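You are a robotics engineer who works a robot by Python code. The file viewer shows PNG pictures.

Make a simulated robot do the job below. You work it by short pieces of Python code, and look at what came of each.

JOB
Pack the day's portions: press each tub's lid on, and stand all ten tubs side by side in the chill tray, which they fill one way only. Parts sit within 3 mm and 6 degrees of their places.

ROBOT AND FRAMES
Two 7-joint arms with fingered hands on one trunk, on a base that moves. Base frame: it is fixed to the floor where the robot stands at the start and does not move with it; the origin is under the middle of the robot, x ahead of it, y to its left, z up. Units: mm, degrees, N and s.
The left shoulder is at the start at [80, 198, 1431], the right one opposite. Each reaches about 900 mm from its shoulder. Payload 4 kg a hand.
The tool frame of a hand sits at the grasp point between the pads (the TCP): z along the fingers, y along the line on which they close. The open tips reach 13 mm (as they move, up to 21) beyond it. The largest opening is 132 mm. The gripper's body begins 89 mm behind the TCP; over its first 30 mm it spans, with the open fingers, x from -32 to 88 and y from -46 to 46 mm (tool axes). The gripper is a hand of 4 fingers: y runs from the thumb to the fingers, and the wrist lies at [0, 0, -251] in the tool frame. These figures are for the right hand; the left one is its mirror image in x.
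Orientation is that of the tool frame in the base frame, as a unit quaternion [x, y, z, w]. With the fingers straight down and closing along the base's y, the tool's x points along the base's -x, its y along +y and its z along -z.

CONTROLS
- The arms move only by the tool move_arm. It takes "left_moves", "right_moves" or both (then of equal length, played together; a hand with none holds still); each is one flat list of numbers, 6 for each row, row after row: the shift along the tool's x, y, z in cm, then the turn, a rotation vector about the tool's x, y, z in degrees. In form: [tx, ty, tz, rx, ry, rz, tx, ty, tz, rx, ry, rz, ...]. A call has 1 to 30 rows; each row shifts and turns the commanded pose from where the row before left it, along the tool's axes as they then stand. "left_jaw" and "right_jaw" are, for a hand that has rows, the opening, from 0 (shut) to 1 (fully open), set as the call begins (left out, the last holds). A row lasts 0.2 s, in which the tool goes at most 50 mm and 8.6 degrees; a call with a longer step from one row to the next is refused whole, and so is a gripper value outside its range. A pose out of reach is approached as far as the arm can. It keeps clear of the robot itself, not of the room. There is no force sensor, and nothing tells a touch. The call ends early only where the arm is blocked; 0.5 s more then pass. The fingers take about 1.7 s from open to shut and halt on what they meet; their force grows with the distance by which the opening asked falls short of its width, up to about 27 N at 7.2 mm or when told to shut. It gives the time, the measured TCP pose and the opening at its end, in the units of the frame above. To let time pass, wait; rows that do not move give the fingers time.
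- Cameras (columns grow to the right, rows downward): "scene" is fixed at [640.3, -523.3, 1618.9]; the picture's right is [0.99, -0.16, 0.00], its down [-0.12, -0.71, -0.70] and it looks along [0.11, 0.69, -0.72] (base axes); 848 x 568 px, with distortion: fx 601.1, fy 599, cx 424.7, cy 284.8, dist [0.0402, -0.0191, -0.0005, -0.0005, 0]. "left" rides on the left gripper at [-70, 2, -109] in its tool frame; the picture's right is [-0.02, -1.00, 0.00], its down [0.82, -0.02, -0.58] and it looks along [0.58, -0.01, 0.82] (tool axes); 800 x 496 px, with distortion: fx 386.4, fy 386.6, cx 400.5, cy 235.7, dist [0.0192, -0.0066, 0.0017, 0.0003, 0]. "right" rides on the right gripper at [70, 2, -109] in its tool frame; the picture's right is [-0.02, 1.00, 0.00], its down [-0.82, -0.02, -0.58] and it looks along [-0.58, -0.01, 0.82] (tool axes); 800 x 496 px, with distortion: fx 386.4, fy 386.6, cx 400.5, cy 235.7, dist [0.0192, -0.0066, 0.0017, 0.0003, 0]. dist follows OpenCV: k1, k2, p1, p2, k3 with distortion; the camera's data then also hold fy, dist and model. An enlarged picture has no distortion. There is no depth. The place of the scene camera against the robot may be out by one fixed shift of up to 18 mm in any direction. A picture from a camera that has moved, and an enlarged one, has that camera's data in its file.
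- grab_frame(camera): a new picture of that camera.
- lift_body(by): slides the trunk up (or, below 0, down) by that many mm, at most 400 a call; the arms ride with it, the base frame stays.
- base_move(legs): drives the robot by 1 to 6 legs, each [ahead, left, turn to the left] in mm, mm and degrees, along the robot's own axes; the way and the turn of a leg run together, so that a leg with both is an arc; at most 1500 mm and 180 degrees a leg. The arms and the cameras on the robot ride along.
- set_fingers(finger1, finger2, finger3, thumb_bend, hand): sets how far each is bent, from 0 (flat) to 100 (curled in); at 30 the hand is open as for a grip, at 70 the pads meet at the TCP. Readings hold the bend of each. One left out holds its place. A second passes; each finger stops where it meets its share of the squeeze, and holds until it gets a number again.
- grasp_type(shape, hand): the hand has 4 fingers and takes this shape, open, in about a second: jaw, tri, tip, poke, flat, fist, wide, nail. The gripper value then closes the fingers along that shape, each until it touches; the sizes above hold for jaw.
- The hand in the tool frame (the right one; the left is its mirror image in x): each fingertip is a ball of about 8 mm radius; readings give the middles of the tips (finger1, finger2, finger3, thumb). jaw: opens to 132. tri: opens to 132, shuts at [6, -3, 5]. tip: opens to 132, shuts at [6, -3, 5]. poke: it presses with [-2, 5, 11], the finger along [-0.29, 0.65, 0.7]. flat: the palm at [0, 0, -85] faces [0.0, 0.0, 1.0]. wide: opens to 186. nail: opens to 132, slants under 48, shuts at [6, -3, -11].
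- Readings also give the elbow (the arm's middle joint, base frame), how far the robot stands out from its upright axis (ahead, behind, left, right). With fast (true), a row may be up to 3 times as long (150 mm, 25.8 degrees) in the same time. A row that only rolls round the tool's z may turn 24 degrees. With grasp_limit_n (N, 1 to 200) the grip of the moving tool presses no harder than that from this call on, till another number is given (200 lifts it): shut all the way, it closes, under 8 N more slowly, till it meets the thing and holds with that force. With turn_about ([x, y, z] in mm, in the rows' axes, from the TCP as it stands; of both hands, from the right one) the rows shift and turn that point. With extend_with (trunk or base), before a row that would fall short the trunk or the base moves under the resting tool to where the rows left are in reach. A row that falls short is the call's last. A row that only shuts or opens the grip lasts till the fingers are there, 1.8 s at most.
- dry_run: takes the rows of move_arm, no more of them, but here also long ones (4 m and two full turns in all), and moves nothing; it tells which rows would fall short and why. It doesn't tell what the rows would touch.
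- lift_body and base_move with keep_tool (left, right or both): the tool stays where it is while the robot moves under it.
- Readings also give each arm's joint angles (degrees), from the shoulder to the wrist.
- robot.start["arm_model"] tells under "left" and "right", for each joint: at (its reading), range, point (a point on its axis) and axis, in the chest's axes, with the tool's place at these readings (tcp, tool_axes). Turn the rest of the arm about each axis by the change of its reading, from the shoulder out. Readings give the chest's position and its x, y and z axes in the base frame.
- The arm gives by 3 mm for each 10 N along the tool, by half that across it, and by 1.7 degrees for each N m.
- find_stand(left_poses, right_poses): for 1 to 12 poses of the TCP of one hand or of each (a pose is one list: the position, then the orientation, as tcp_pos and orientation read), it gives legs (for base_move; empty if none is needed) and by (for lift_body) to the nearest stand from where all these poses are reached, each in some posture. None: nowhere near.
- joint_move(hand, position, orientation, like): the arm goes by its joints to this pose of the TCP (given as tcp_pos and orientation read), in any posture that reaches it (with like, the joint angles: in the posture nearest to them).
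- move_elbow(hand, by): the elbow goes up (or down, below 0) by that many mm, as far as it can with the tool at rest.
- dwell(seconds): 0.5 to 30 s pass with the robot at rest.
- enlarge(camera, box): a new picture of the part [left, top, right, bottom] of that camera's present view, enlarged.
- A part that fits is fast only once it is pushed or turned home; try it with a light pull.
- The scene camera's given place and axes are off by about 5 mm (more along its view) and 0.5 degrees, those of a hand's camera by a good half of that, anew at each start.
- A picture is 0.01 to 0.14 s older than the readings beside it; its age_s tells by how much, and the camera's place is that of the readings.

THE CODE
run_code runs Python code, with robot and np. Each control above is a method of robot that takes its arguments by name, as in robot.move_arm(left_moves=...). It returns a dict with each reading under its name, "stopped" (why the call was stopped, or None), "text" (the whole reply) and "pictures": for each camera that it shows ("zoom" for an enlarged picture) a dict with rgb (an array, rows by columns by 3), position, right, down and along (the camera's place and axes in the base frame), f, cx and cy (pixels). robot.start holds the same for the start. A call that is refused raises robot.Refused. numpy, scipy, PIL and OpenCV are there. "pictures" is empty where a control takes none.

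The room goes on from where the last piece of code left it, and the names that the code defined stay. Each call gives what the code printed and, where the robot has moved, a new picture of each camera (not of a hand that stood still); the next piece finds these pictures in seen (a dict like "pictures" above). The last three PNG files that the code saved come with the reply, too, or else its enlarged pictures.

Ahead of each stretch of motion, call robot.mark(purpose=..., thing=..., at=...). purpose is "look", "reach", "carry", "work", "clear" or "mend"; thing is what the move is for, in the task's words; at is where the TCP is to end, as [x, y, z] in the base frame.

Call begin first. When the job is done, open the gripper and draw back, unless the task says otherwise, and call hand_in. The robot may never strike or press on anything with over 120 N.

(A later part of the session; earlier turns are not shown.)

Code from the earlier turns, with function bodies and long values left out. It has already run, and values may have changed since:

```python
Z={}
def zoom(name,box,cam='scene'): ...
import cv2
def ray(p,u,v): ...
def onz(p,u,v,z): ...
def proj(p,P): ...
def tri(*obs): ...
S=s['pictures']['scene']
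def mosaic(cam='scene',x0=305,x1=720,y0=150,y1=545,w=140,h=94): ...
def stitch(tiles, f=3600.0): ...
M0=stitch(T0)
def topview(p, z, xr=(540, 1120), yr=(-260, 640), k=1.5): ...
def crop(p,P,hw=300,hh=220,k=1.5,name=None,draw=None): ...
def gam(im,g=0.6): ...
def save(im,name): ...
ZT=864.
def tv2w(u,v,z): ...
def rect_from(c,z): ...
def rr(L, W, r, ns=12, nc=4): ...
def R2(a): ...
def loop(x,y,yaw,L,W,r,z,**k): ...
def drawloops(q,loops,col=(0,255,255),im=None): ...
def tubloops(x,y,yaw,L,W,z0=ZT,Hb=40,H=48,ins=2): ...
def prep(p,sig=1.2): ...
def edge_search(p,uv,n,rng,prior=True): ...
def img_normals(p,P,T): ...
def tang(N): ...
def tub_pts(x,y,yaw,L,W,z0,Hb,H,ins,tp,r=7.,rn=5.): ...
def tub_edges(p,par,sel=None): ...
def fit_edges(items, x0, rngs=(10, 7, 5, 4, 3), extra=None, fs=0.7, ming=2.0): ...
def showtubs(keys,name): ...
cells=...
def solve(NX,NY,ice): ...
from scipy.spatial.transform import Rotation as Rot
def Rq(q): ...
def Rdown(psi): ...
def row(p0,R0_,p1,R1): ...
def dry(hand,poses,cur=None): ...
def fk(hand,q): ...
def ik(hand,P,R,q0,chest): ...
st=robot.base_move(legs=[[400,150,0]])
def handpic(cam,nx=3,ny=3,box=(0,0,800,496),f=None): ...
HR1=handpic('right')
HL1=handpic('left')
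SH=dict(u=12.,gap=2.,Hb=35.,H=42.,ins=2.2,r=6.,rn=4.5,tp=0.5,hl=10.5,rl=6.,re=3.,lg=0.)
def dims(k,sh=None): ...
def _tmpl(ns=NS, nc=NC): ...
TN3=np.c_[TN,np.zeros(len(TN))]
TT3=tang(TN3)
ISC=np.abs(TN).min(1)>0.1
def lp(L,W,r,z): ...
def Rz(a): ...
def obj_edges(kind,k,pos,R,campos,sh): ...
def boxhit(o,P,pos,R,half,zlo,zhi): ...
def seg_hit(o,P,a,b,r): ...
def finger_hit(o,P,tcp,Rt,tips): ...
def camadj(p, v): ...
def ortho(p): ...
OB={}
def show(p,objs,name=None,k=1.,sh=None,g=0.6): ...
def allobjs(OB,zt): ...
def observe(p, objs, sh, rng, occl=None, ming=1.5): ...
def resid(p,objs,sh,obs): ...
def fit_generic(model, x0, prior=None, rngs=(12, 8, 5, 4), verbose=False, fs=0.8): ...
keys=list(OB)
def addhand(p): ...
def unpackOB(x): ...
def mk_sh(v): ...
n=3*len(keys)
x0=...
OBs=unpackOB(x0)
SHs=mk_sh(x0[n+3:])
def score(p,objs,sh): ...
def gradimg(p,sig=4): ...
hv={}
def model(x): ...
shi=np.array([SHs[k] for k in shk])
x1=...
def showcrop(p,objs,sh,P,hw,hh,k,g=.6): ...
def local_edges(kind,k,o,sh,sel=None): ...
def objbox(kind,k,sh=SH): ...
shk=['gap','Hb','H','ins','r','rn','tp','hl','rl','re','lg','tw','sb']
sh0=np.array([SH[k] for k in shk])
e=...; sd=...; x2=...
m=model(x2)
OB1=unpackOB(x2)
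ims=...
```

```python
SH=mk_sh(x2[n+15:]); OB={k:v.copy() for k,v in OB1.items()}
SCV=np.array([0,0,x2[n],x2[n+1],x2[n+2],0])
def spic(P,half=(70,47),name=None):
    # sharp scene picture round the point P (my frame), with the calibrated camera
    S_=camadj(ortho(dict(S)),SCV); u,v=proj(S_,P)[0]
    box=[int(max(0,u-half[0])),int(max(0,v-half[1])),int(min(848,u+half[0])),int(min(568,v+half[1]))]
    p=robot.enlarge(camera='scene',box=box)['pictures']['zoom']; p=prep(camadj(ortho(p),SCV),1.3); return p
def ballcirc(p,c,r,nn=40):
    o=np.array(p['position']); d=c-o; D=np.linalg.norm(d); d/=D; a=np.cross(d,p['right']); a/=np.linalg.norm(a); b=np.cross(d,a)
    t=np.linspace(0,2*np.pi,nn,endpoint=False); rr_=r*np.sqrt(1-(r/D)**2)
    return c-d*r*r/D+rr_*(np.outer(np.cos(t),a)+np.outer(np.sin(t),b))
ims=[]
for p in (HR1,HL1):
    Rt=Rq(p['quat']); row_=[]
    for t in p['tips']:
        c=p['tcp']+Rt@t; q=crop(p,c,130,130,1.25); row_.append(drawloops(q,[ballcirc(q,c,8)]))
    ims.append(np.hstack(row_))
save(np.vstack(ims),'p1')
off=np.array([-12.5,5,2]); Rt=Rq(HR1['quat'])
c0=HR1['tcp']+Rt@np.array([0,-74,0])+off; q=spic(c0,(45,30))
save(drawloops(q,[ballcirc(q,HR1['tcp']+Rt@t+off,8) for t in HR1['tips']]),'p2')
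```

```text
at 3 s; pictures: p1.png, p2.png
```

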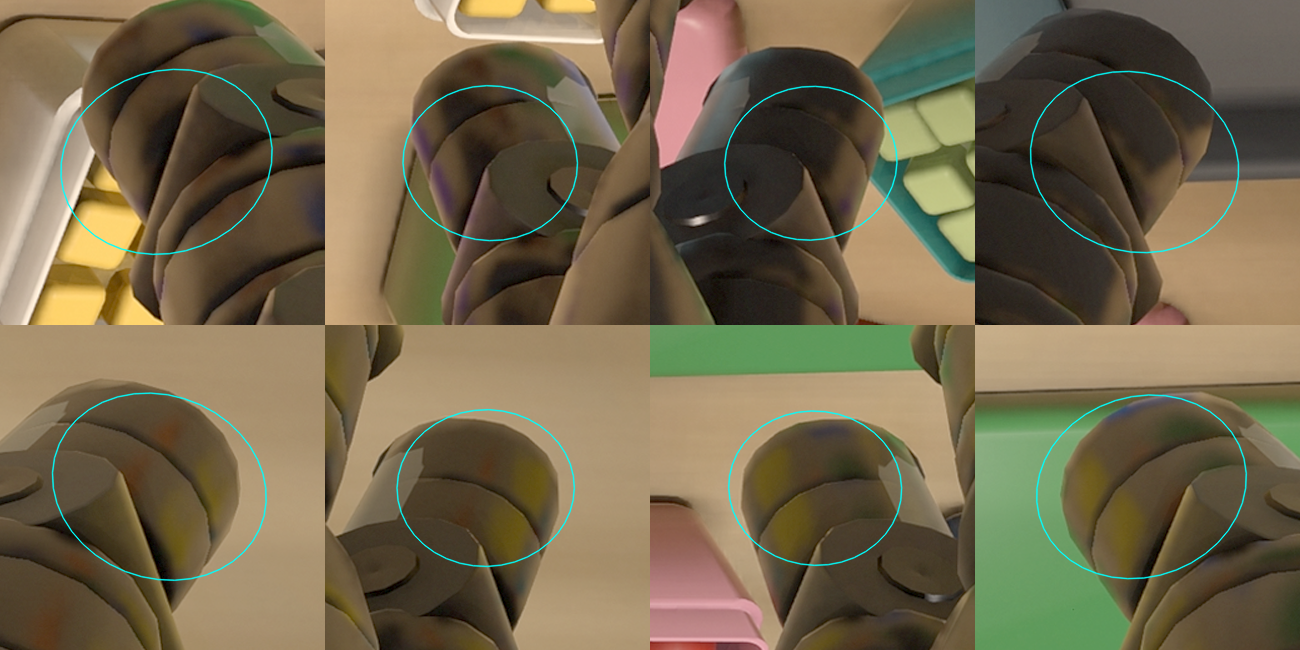

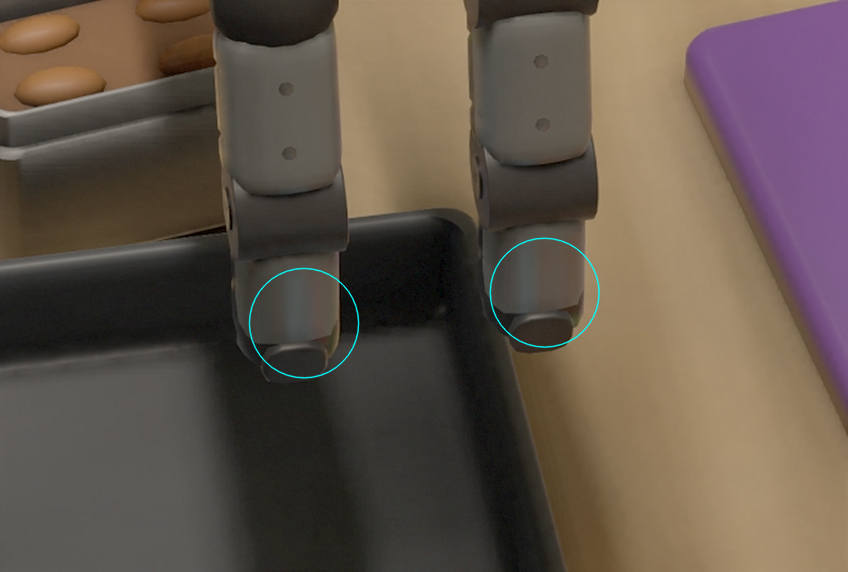

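```python
S1=camadj(ortho(dict(S)),SCV)
print('side baseboard floor',[onz(S1,u,v,0).round() for u,v in [(20,416),(300,382)]])
q=spic([1060,-200,300],(70,47)); 
q=robot.enlarge(camera='scene',box=[510,490,630,568])['pictures']['zoom']; q=camadj(ortho(q),SCV); save(gam(q['rgb'],.45),'p1'); Z['bb']=q
q=robot.enlarge(camera='scene',box=[480,20,620,170])['pictures']['zoom']; q=camadj(ortho(q),SCV); save(gam(q['rgb'],.6),'p2'); Z['wc']=q
q=robot.enlarge(camera='scene',box=[190,340,330,420])['pictures']['zoom']; q=camadj(ortho(q),SCV); save(gam(q['rgb'],.6),'p3'); Z['sb']=q
```

```text
side baseboard floor [array([-412.,  677.,    0.]), array([429., 663.,  -0.])]
at 3 s; pictures: p1.png, p2.png, p3.png
```

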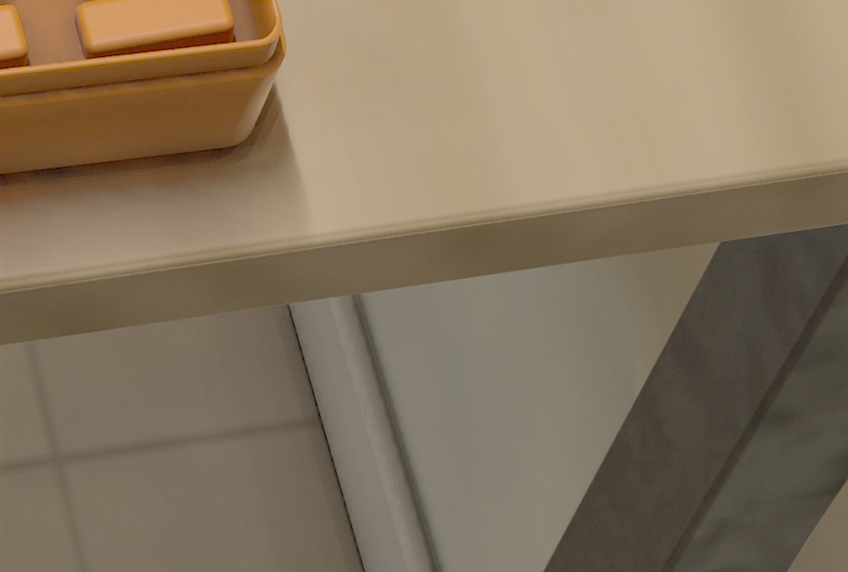

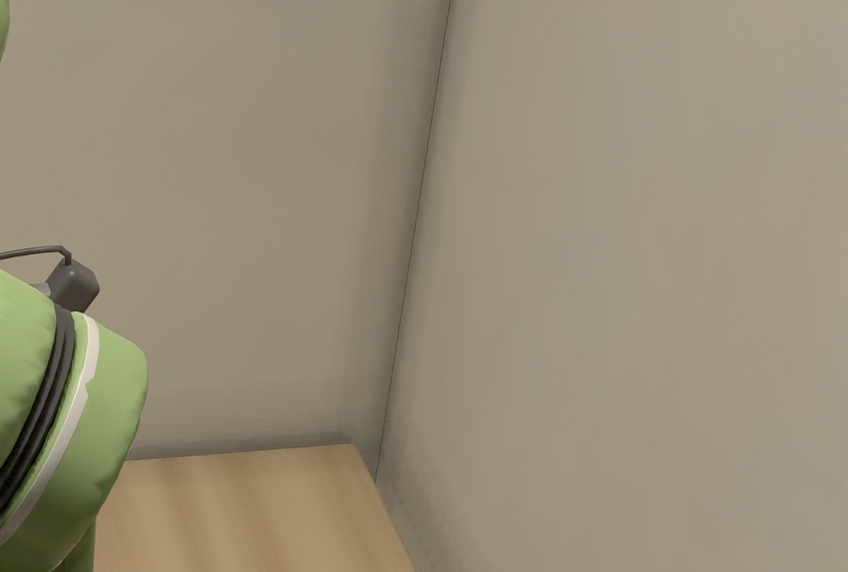

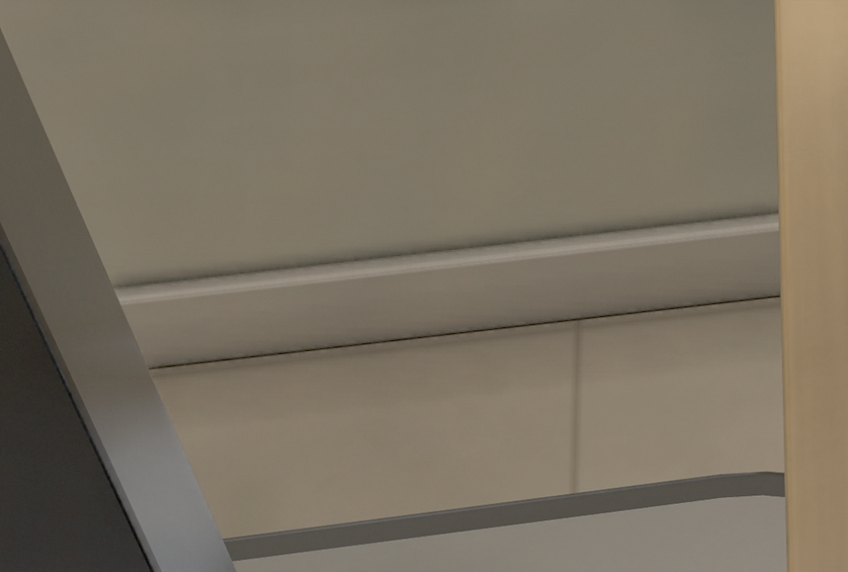

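```python
print([onz(Z['bb'],u,v,0).round() for u,v in [(288,305),(361,570)]])
print([onz(Z['sb'],u,v,0).round() for u,v in [(150,369),(779,296)]])
for u,v in[(450,0),(376,482)]:
    o,d=ray(Z['wc'],u,v); print([(o+d*(y-o[1])/d[1]).round() for y in(660,675,690)])
print(onz(Z['wc'],355,444,ZT), onz(S1,708,502,ZT))
# tray in my frame
Mc=camadj(M0,SCV)
def tray_edges(x):
    cx,cy,yaw,Lx,Ly,h=x[:6]; P=lp(Lx,Ly,6,h); R=Rz(yaw); return P@R.T+[cx,cy,ZT],TT3@R.T
save(gam(topview(camadj(HR1,x2[n+3:n+9]),894,xr=(700,810),yr=(-110,120),k=4),0.45),'p1')
save(gam(topview(Mc,894,xr=(580,810),yr=(-190,120),k=3.5),0.45),'p2')
```

```text
[array([1080.,   68.,    0.]), array([1077.,  -29.,    0.])]
[array([162., 661.,   0.]), array([488., 654.,   0.])]
[array([1108.,  660., 1114.]), array([1114.,  675., 1107.]), array([1120.,  690., 1101.])]
[array([1109.,  660.,  816.]), array([1115.,  675.,  806.]), array([1121.,  690.,  796.])]
[1080.32  630.69  864.  ] [1055.75 -243.19  864.  ]
at 3 s; pictures: p1.png, p2.png
```

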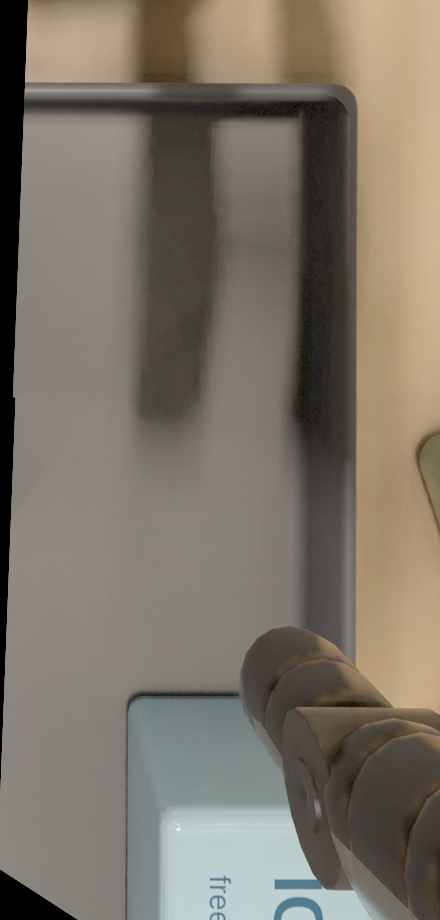

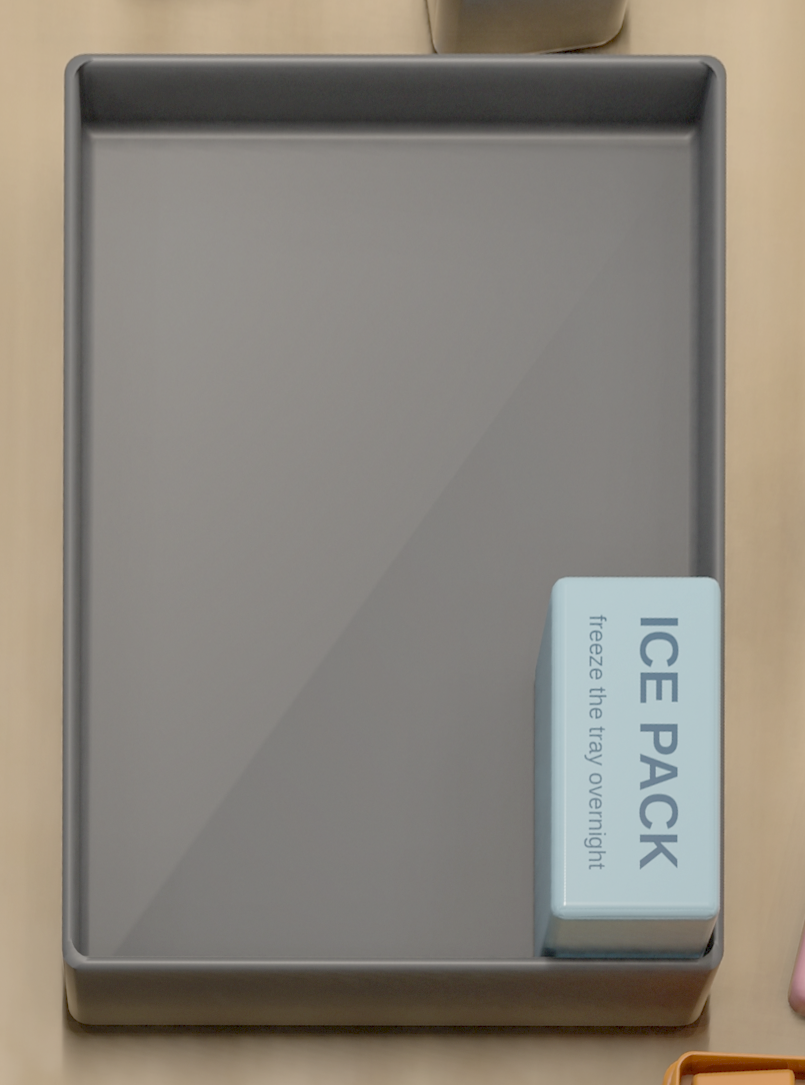

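```python
TRAYBOX=(np.array([692.5,-30.5,ZT]),np.eye(3),(94.5,130.5),0,37)
OFF=np.array([-14.5,5,2.])
def Rv(v): # v=[x,y,z,psi,tx,ty]
    return Rot.from_rotvec(np.radians([v[4],v[5],0])).as_matrix()@Rdown(v[3])
def vec_from(p,R,near=0):
    z=R[:,2]; ax=np.cross([0,0,-1.],z); t=np.degrees(ax); Rl=Rot.from_rotvec(ax).as_matrix().T@R
    psi=np.degrees(np.arctan2(Rl[1,1],Rl[0,1])); psi=(psi-near+180)%360-180+near
    return np.array([*p,psi,t[0],t[1]])
CMD={h:vec_from(np.array(st[h+'_tcp_pos'])+OFF,Rq(st[h+'_orientation']),90) for h in('left','right')}
print(CMD)
for h in CMD: CMD[h][4:]=0   # the start was commanded straight down
def dense(v0,wps,blend):
    V=[np.array(v0,float)]+[np.array(w,float) for w in wps]; out=[V[0]]
    ln=lambda a,b: max(np.linalg.norm(a[:3]-b[:3]),1e-6)
    for i in range(1,len(V)):
        a,b=V[i-1],V[i]
        if i<len(V)-1:
            c=V[i+1]; bl=blend[i-1] if hasattr(blend,'__len__') else blend
            bl=bl if hasattr(bl,'__len__') else (bl,bl)
            f1=min(bl[0]/ln(a,b),.5 if i>1 else .9); f2=min(bl[1]/ln(b,c),.5 if i<len(V)-2 else .9)
            s0=b+(a-b)*f1; s1=b+(c-b)*f2
            out+=list(np.linspace(out[-1],s0,40)[1:])
            out+=[(1-t)**2*s0+2*t*(1-t)*b+t*t*s1 for t in np.linspace(0,1,30)[1:]]
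        else: out+=list(np.linspace(out[-1],b,40)[1:])
    return np.array(out)
def timeit(D,vmax=45,wmax=8.2,v0=12,v1=8,acc=16):
    dp=np.linalg.norm(np.diff(D[:,:3],axis=0),axis=1); dw=np.linalg.norm(np.diff(D[:,3:],axis=0),axis=1)
    e=np.maximum(dp,dw*vmax/wmax); s_=np.r_[0,np.cumsum(e)]; m=(s_[1:]+s_[:-1])/2
    v=np.minimum(vmax,np.minimum(np.sqrt(v0**2+2*acc*m),np.sqrt(v1**2+2*acc*.6*(s_[-1]-m))))
    return np.r_[0,np.cumsum(e/v)]
def sample(D,t,N):
    tt=np.linspace(0,t[-1],N+1); return np.stack([np.interp(tt,t,D[:,j]) for j in range(6)],1)
def plan(paths,blend=30,minrows=1,**kw):
    Ds={h:dense(CMD[h],w,blend[h] if isinstance(blend,dict) else blend) for h,w in paths.items()}; ts={h:timeit(D,**kw) for h,D in Ds.items()}
    N=max(minrows,int(np.ceil(max(t[-1] for t in ts.values()))))
    return {h:sample(Ds[h],ts[h],N) for h in paths}
def rows_of(V):
    r=[]
    for a,b in zip(V[:-1],V[1:]): r+=row(a[:3],Rv(a),b[:3],Rv(b))
    return [float(round(x,5)) for x in r]
STATE={k:'tub' for k in cells}; ZB={k:ZT for k in cells}
def world(excl=()):
    o=[]
    for k in cells:
        if ('tub',k) not in excl: v=OB['tub',k]; o.append((STATE[k],k,np.array([v[0],v[1],ZB[k]]),Rz(v[2])))
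        if ('lid',k) in OB and ('lid',k) not in excl: v=OB['lid',k]; o.append(('lid',k,np.array([v[0],v[1],ZT]),Rz(v[2])))
    return o
def boxdist(P,pos,R,half,zlo,zhi):
    a=(P-pos)@R; d=np.stack([np.abs(a[:,0])-half[0],np.abs(a[:,1])-half[1],np.maximum(zlo-a[:,2],a[:,2]-zhi)],1)
    return np.linalg.norm(np.maximum(d,0),axis=1)+np.minimum(d.max(1),0)
def clearance(V,tips,held=None,excl=(),tray=True):
    # smallest gaps of the finger balls and of the held thing (points in the tool frame) to each part along the path
    Vd=np.vstack([np.linspace(a,b,6)[:-1] for a,b in zip(V[:-1],V[1:])]+[V[-1:]]); res={}
    bx={(kd,k):(pos,R,*objbox(kd,k)) for kd,k,pos,R in world(excl)}
    if tray: bx['tray']=TRAYBOX
    T=np.array(tips,float); T=np.vstack([T,T+[0,0,-15]+np.outer(np.sign(T[:,1]),[0,3,0])])
    for nm,pts,r in(('f',T,8.5),('h',held,0)):
        if pts is None: continue
        P=np.vstack([v[:3]+pts@Rv(v).T for v in Vd])
        for key,b in bx.items():
            d=boxdist(P,*b).min()-r
            if d<12: res[nm,key]=round(float(d),1)
    return res
def drychk(P):
    return robot.dry_run(**{h+'_moves':rows_of(V) for h,V in P.items()})['text'].split('\n')[0]
LOG=[]
def go(P,jaw=None,**kw):
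    global st
    N=len(next(iter(P.values())))-1; i=0
    while i<N:
        j=N if N-i<=30 else i+(N-i+1)//2 if N-i<=60 else i+30
        a={h+'_moves':rows_of(V[i:j+1]) for h,V in P.items()}
        if jaw and i==0: a.update({h+'_jaw':float(v) for h,v in jaw.items()})
        st=robot.move_arm(**a,**kw)
        for h,V in P.items(): CMD[h]=V[j].copy()
        if st['stopped']: print('STOPPED',st['text']); return False
        i=j
    for h in P:
        m=vec_from(np.array(st[h+'_tcp_pos'])+OFF,Rq(st[h+'_orientation']),CMD[h][3]); LOG.append((h,CMD[h].copy(),m))
        print(h,N,'rows t',st['time_s'],'cmd',CMD[h][:4].round(1),'meas-cmd',(m-CMD[h]).round(2),'w',st[h+'_gripper_width'])
    extra=[l for l in st['text'].split('\n') if not any(l.startswith(x) for x in('time_s','left_','right_','trunk','robot x','stands','chest'))]
    if extra: print(extra)
    return True
def mark(purpose,thing,v): robot.mark(purpose=purpose,thing=thing,at=[float(round(x)) for x in np.array(v[:3])-OFF])
def V6(x,y,z,psi): return np.array([x,y,z,psi,0,0.])
ly=OB['lid','yellow']
hov=V6(ly[0],ly[1],ZT+21+25,ly[2]+90)
park_r=V6(530,-330,1000,40)
P=plan({'left':[hov+[0,0,25,0,0,0],hov],'right':[park_r]})
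print(len(P['left']),drychk(P)); print(clearance(P['left'],st['left_fingertips']))
```

```text
{'left': array([768.  , 388.5 , 987.6 ,  89.43,   0.  ,   0.11]), 'right': array([757.5 ,  81.  , 988.4 ,  89.54,  -0.11,   0.12])}
14 right hand would fall short: row 5, 8, 9, 10, 11, 12, 13 (row 5: the arm would meet the robot's body; short by 16.0 mm and 2.0 degrees; another posture of the arm reaches the last pose; with extend_with the robot looks for a place from which the rows are in reach)
{}
at 3 s; pictures: scene
```

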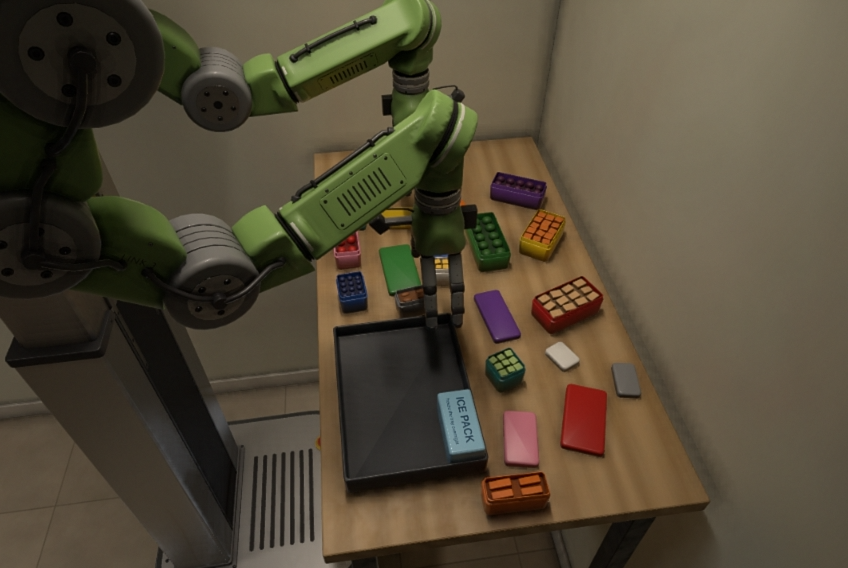

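```python
for via,end in [(V6(760,-220,990,60),V6(550,-420,990,30)),(V6(780,-250,990,60),V6(560,-440,980,30)),(V6(760,-220,990,60),V6(620,-400,980,30))]:
    P=plan({'left':[hov+[0,0,25,0,0,0],hov],'right':[via,end]},blend={'left':30,'right':200})
    print(len(P['left']),drychk(P))
```

```text
16 every row is in reach
17 every row is in reach
15 every row is in reach
at 3 s; pictures: scene
```

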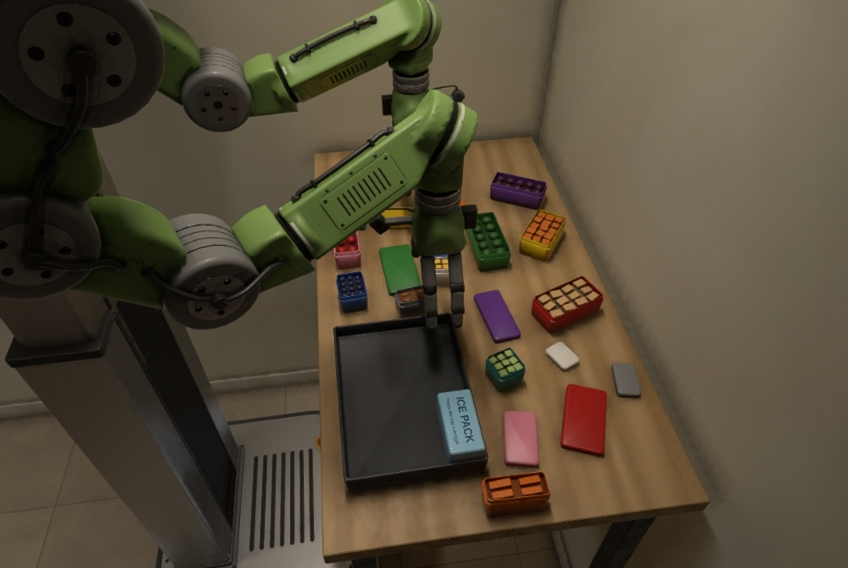

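```python
P=plan({'left':[hov+[0,0,25,0,0,0],hov],'right':[V6(760,-220,990,60),V6(550,-420,990,30)]},blend={'left':30,'right':200})
mark('reach','yellow lid',hov)
go(P,jaw={'left':72/132})
print(st['text'])
```

```text
left 15 rows t 7.4 cmd [745.9 383.3 910.   81.5] meas-cmd [-2.87 -0.92  3.2  -0.03  0.47  0.19] w 71.7
right 15 rows t 7.4 cmd [ 550. -420.  990.   30.] meas-cmd [-5.1   1.6   0.4  -0.16  0.    0.  ] w 132.0
["left joints allow a turn about the tool's z of: [300.0, -40.0]", "right joints allow a turn about the tool's z of: [230.0, -140.0]"]
time_s: 7.4
left_tcp_pos: [757.5, 377.4, 911.2]
left_orientation: [0.074, 0.997, 0.004, -0.002]
left_gripper_width: 71.7
left_shape: jaw
left_bend: [49.0, 49.0, 49.0, 48.0]
left_fingertips: [[-18.4, 43.3, 4.3], [17.3, 42.9, 4.5], [18.6, -43.0, 5.1], [-17.9, -44.7, 5.4]]
left_joint angles: [7.2, -38.5, 57.3, 81.0, 43.0, -124.3, 118.2]
left_elbow: [454.6, 341.5, 1143.8]
right_tcp_pos: [559.4, -423.4, 988.4]
right_orientation: [0.501, 0.865, 0.0, 0.0]
right_gripper_width: 132.0
right_shape: jaw
right_bend: [30.0, 30.0, 30.0, 30.0]
right_fingertips: [[17.8, 73.8, 4.8], [-18.2, 74.4, 5.2], [-17.4, -73.6, 4.5], [18.5, -73.6, 5.0]]
right_joint angles: [75.3, -17.8, 58.8, 70.7, 58.3, -145.7, -47.4]
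right_elbow: [483.4, -134.4, 1161.3]
left joints allow a turn about the tool's z of: [300.0, -40.0]
right joints allow a turn about the tool's z of: [230.0, -140.0]
trunk travel left (down, up): [-840.0, 0.0]
robot x, y, heading: [386.8, 145.3, -0.6]
stands out: [464.0, 275.0, 309.0, 634.0]
chest position: [388.1, 146.4, 1423.7]
chest axes: [[1.0, -0.0096, -0.0007], [0.0096, 1.0, 0.0009], [0.0007, -0.0009, 1.0]]
at 7 s; pictures: scene, right, left
```

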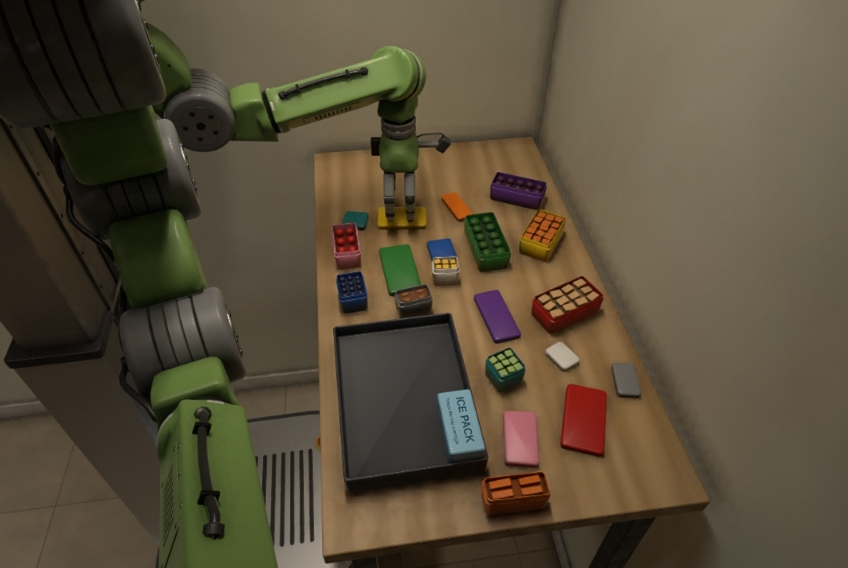

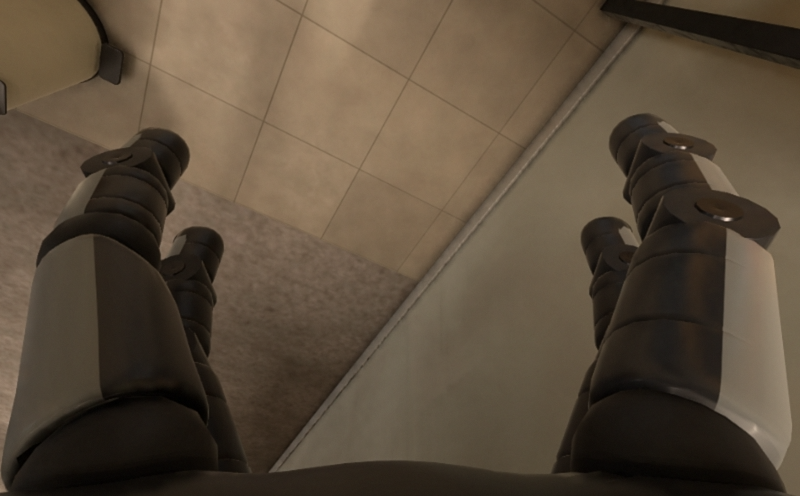

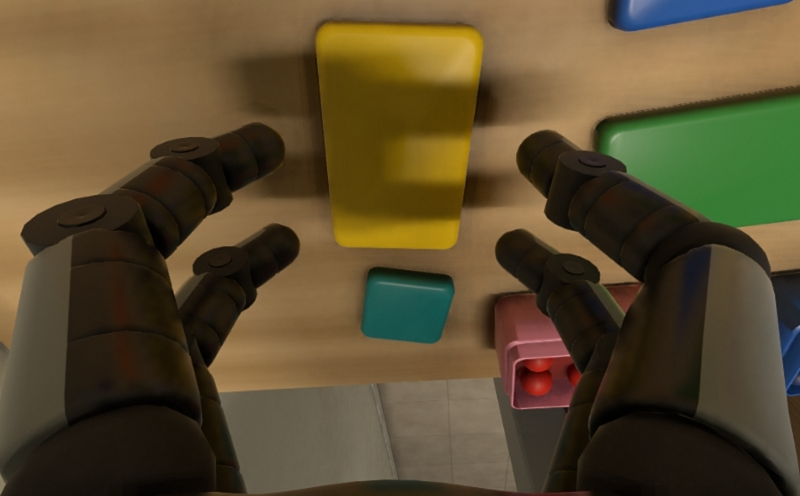

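```python
def setcam(p,pos,Rc):
    q=dict(p); q['position']=np.array(pos,float); q['right'],q['down'],q['along']=Rc.T; return q
def camR(p): return np.stack([p['right'],p['down'],p['along']],1)
MOUNT={}
for h,p,v in(('right',HR1,x2[n+3:n+9]),('left',HL1,x2[n+9:n+15])):
    q=camadj(p,v); Rt=Rdown(89.4); tcp=p['tcp']+OFF
    MOUNT[h]=(Rt.T@(q['position']-tcp),Rt.T@camR(q)); print(h,MOUNT[h][0],MOUNT[h][1].T.round(4).tolist())
def hpic(h,nx=2,ny=2,box=(0,0,800,496)):
    p=handpic(h,nx,ny,box); prep(ortho(p),1.2); p['cmd']=CMD[h].copy(); p['rawpos']=p['position'].copy(); p['rawR']=camR(p); p['h']=h
    return p
def at_pose(p,v):
    # the hand picture with its camera put where a TCP pose v (my frame) puts it
    Rt=Rv(v); m=MOUNT[p['h']]; q=setcam(p,v[:3]+Rt@m[0],Rt@m[1]); q['hands']=[(v[:3],Rt,p['tips'])]; q['boxes']=[TRAYBOX]; return q
def finger_hit(o,P,tcp,Rt,tips):
    out=np.zeros(len(P),bool)
    for t in tips:
        sg=np.sign(t[1]); a=abs(t[1]); x=t[0]
        k1=np.array([x,sg*(a+(74-a)*.40),-15]); k2=np.array([x,sg*(64-(74-a)*.15),-48]); base=np.array([x,sg*38,-88])
        out|=seg_hit(o,P,tcp+Rt@t,tcp+Rt@k1,(10.5,14))|seg_hit(o,P,tcp+Rt@k1,tcp+Rt@k2,(13,16))|seg_hit(o,P,tcp+Rt@k2,tcp+Rt@base,(15,16))
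    return out
def locate(p,objs,v0=None,coarse=True,rngs=(12,8,6,4,3),sig=(3,3,3,.5,.4,.4)):
    v0=np.array(p['cmd'] if v0 is None else v0,float); x0=np.zeros(6)
    if coarse:
        gradimg(p,3); q=at_pose(p,v0); ob=observe(q,objs,SH,2); sel=[(o,b[0]) for o,b in zip(objs,ob) if b is not None]
        Pw=np.vstack([obj_edges(*o,q['position'],SH)[0][i] for o,i in sel]); best=[]
        for dx in np.arange(-6,6.1,1):
            for dy in np.arange(-6,6.1,1):
                for dz in(-4,-2,0,2,4):
                    uv=proj(q,Pw-[dx,dy,dz]).astype(np.float32); best.append((cv2.remap(p['_g'],uv[None,:,0],uv[None,:,1],cv2.INTER_LINEAR).sum(),dx,dy,dz))
        x0[:3]=max(best)[1:]
    x,sd,e=fit_generic(lambda x:[(at_pose(p,v0+x),objs,SH,[])],x0,prior=lambda x:x/np.array(sig),rngs=rngs)
    return v0+x,sd,e
p=hpic('left'); print(p['f'],p['rgb'].shape)
v,sd,e=locate(p,world()); print(v-CMD['left'],sd,e)
HP=[(p,v)]
q=at_pose(p,v); im=show(q,world()); im=drawloops(q,[ballcirc(q,v[:3]+Rv(v)@t,8) for t in p['tips']],im=im,col=(255,0,255)); save(cv2.resize(im,None,fx=.8,fy=.8,interpolation=cv2.INTER_AREA),'p1')
q=spic(v[:3]); im=show(q,world()); save(drawloops(q,[ballcirc(q,v[:3]+Rv(v)@t,8) for t in p['tips']],im=im,col=(255,0,255)),'p2')
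```

```text
right [  65.45    3.45 -110.71] [[-0.0283, 0.9996, 0.0011], [-0.8167, -0.0225, -0.5767], [-0.5764, -0.0172, 0.817]]
left [ -66.23    0.24 -108.56] [[-0.024, -0.9997, 0.0051], [0.8158, -0.0225, -0.5779], [0.5778, -0.0097, 0.8161]]
764.0 (973, 1571, 3)
[-2.   -0.71  1.06  0.06  0.14  0.2 ] [0.09 0.12 0.18 0.04 0.13 0.1 ] (136, 0.25, 0.98)
at 7 s; pictures: p1.png, p2.png
```

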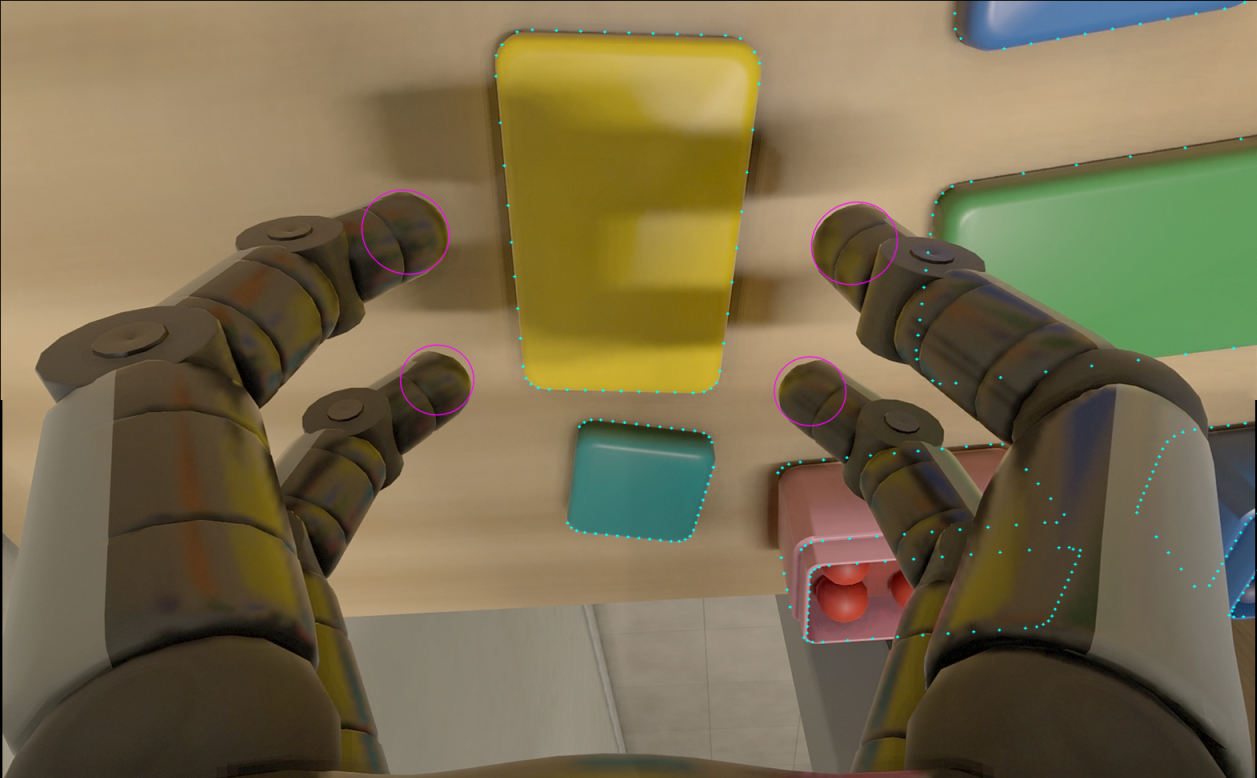

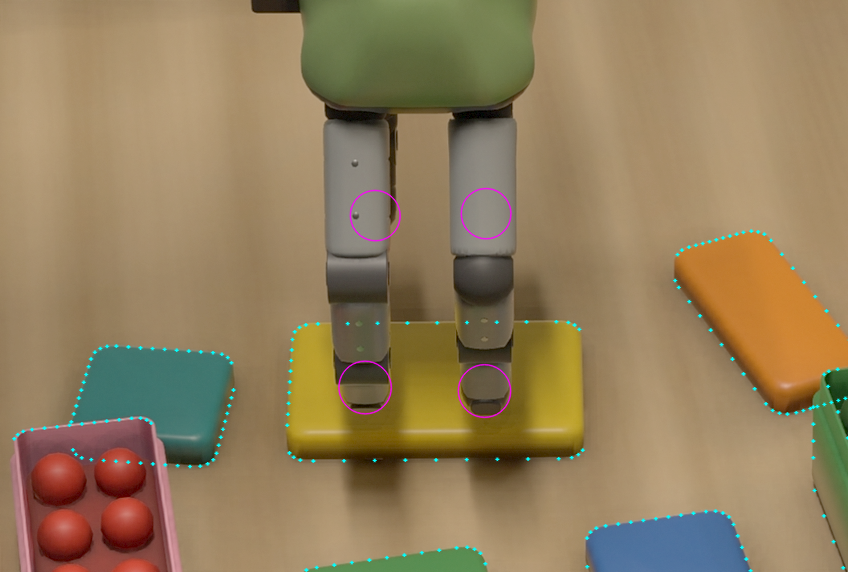

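```python
BIAS={'left':v-CMD['left'],'right':np.array([-2.,0,0,0,0,0])}
for uv in[(292,232),(932,254),(128,337)]:
    q=at_pose(p,v); o,d=ray(q,uv[0]/.8,uv[1]/.8); o=Rv(v).T@(o-v[:3]); d=Rv(v).T@d; print((o+d*(-28-o[0])/d[0]).round(1))
def grip(h,val,**kw):
    global st
    st=robot.move_arm(**{h+'_moves':[0,0,0,0,0,0],h+'_jaw':float(val)},**kw)
    print('t',st['time_s'],'w',st[h+'_gripper_width'],st[h+'_fingertips'],st['stopped'])
tg=V6(ly[0],ly[1],ZT+13,ly[2]+90)-BIAS['left']*[1,1,1,1,0,0]
go(plan({'left':[tg]},v1=5))
grip('left',0)
p=hpic('left'); lidW=[o for o in world() if o[:2]==('lid','yellow')]
v,sd,e=locate(p,world([('lid','yellow')]),CMD['left']+BIAS['left']); print(v-CMD['left'],sd,e); HP.append((p,v))
q=at_pose(p,v); im=show(q,world()); im=drawloops(q,[ballcirc(q,v[:3]+Rv(v)@t,8) for t in p['tips']],im=im,col=(255,0,255)); save(cv2.resize(im,None,fx=.8,fy=.8,interpolation=cv2.INTER_AREA),'p1')
q=spic(v[:3]); im=show(q,world()); save(drawloops(q,[ballcirc(q,v[:3]+Rv(v)@t,8) for t in p['tips']],im=im,col=(255,0,255)),'p2')
```

```text
[-28.   52.  -19.3]
[-28.  -46.5 -21.7]
[-28.   56.5 -50. ]
left 3 rows t 8.3 cmd [747.9 384.  875.9  81.5] meas-cmd [-1.36 -1.24  1.36  0.03  0.37  0.32] w 71.7
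["left joints allow a turn about the tool's z of: [290.0, -60.0]"]
t 9.6 w 52.5 [[-18.1, 34.6, 5.0], [17.9, 34.2, 4.9], [17.4, -33.5, 4.4], [-17.6, -33.3, 4.6]] None
[-1.57 -1.61  0.8  -0.12  0.07  0.46] [0.14 0.25 0.37 0.13 0.19 0.2 ] (78, 0.33, 1.0)
at 10 s; pictures: scene, left, p1.png, p2.png
```

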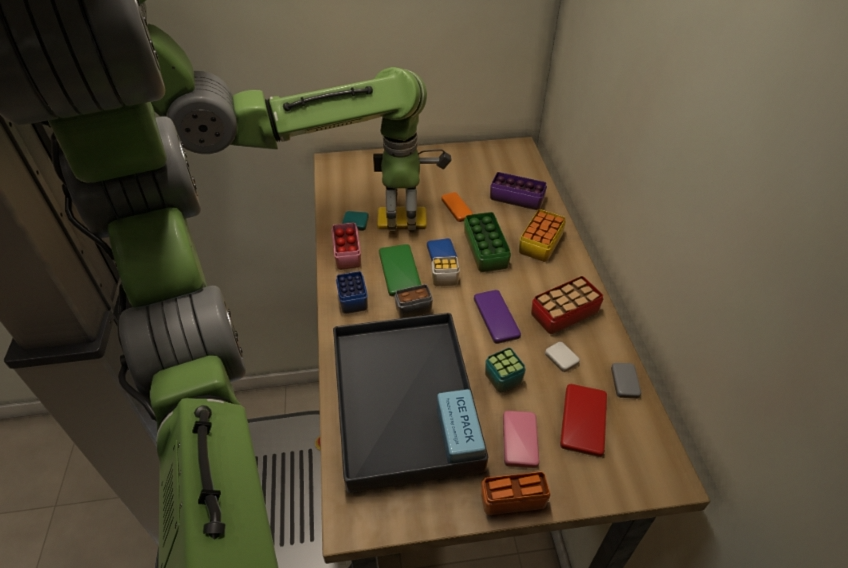

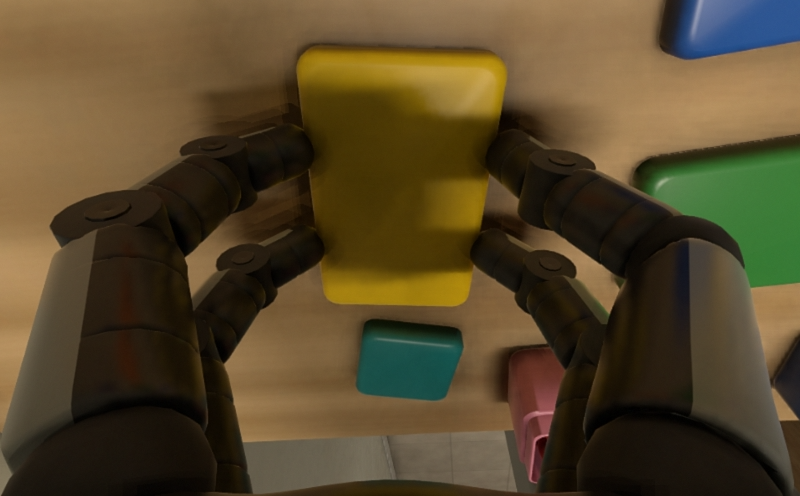

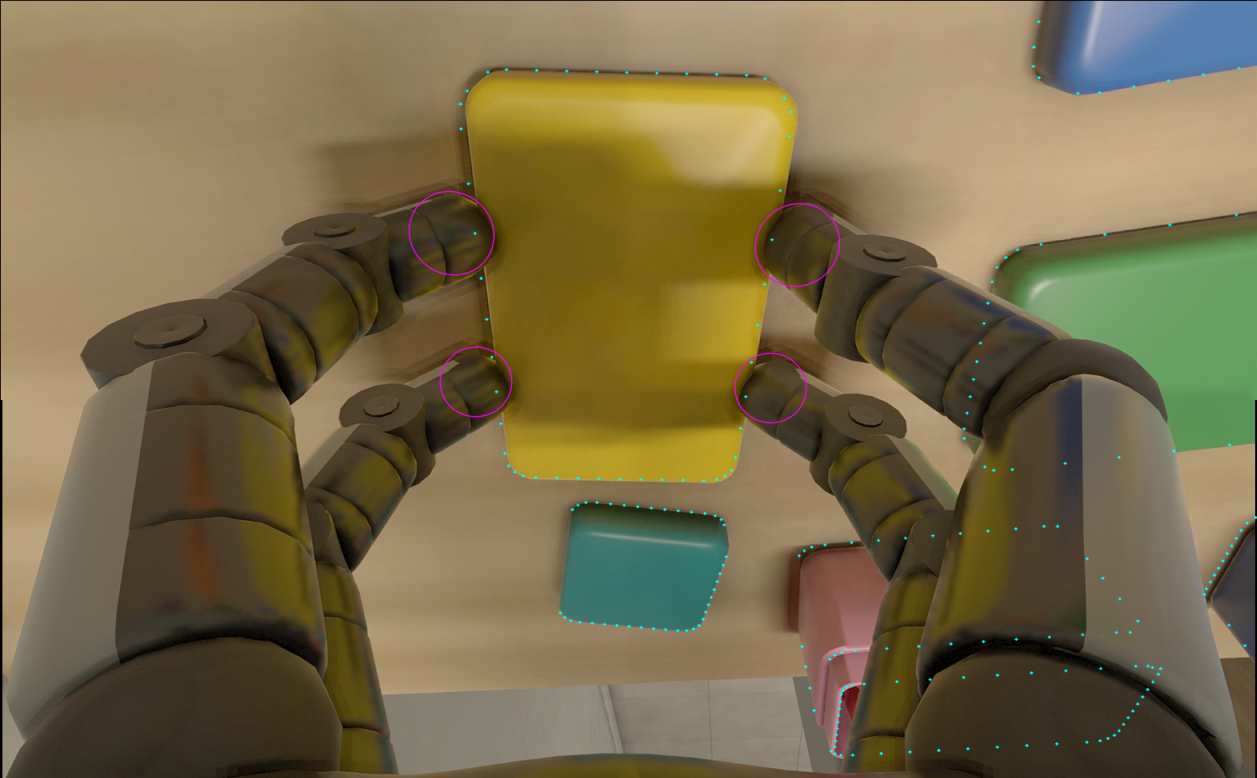

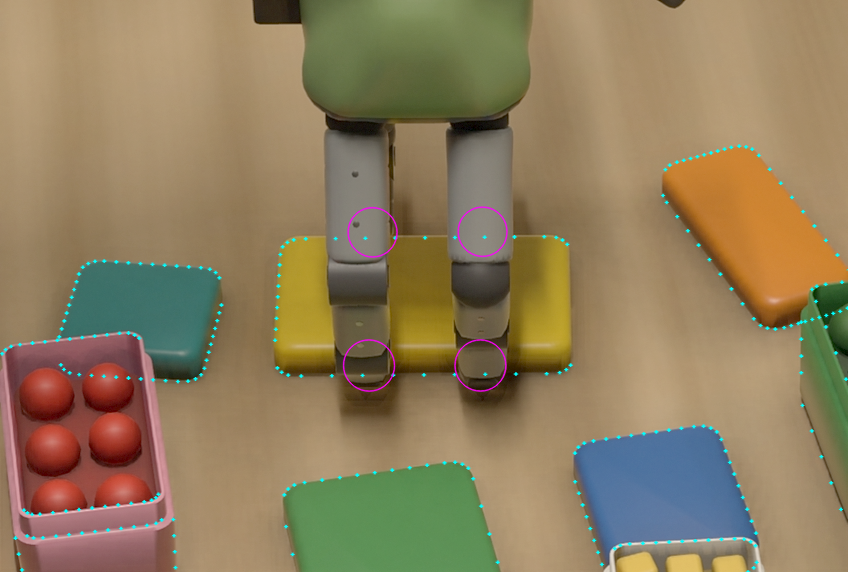

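```python
def heldpts(k,zb,across='W'):
    L,W=dims(k); a,b=(L,W) if across=='W' else (W,L)
    return lp(a,b,6,zb)
ty=OB['tub','yellow']
b=BIAS['left']*[1,1,1,1,0,0]
end=V6(ty[0],ty[1],ZT+13+SH['H']+8,ty[2]-90)-b
c=CMD['left']; up=c.copy(); up[2]=955; ov=end.copy(); ov[2]=955
P=plan({'left':[up,ov,end]},blend=[(35,60),(60,22)],v0=8)
print(len(P['left']),drychk(P),clearance(P['left'],st['left_fingertips'],heldpts('yellow',13),excl=[('lid','yellow')]))
mark('carry','yellow lid',end)
go(P); print(st['left_fingertips'])
p=hpic('left'); q=spic(end[:3]-[0,0,20])
save(gam(p['rgb']),'p1'); save(gam(q['rgb']),'p2')
```

```text
20 every row is in reach {('f', ('tub', 'yellow')): 5.6, ('h', ('tub', 'yellow')): 5.5}
left 19 rows t 14.0 cmd [994.3 273.1 925.2 -37.5] meas-cmd [-3.55  0.13  0.62  0.05  0.05  0.15] w 52.5
["left joints allow a turn about the tool's z of: [180.0, -170.0]"]
[[-18.1, 34.6, 5.0], [17.9, 34.2, 4.9], [17.4, -33.5, 4.4], [-17.6, -33.3, 4.6]]
at 14 s; pictures: scene, left, p1.png, p2.png
```

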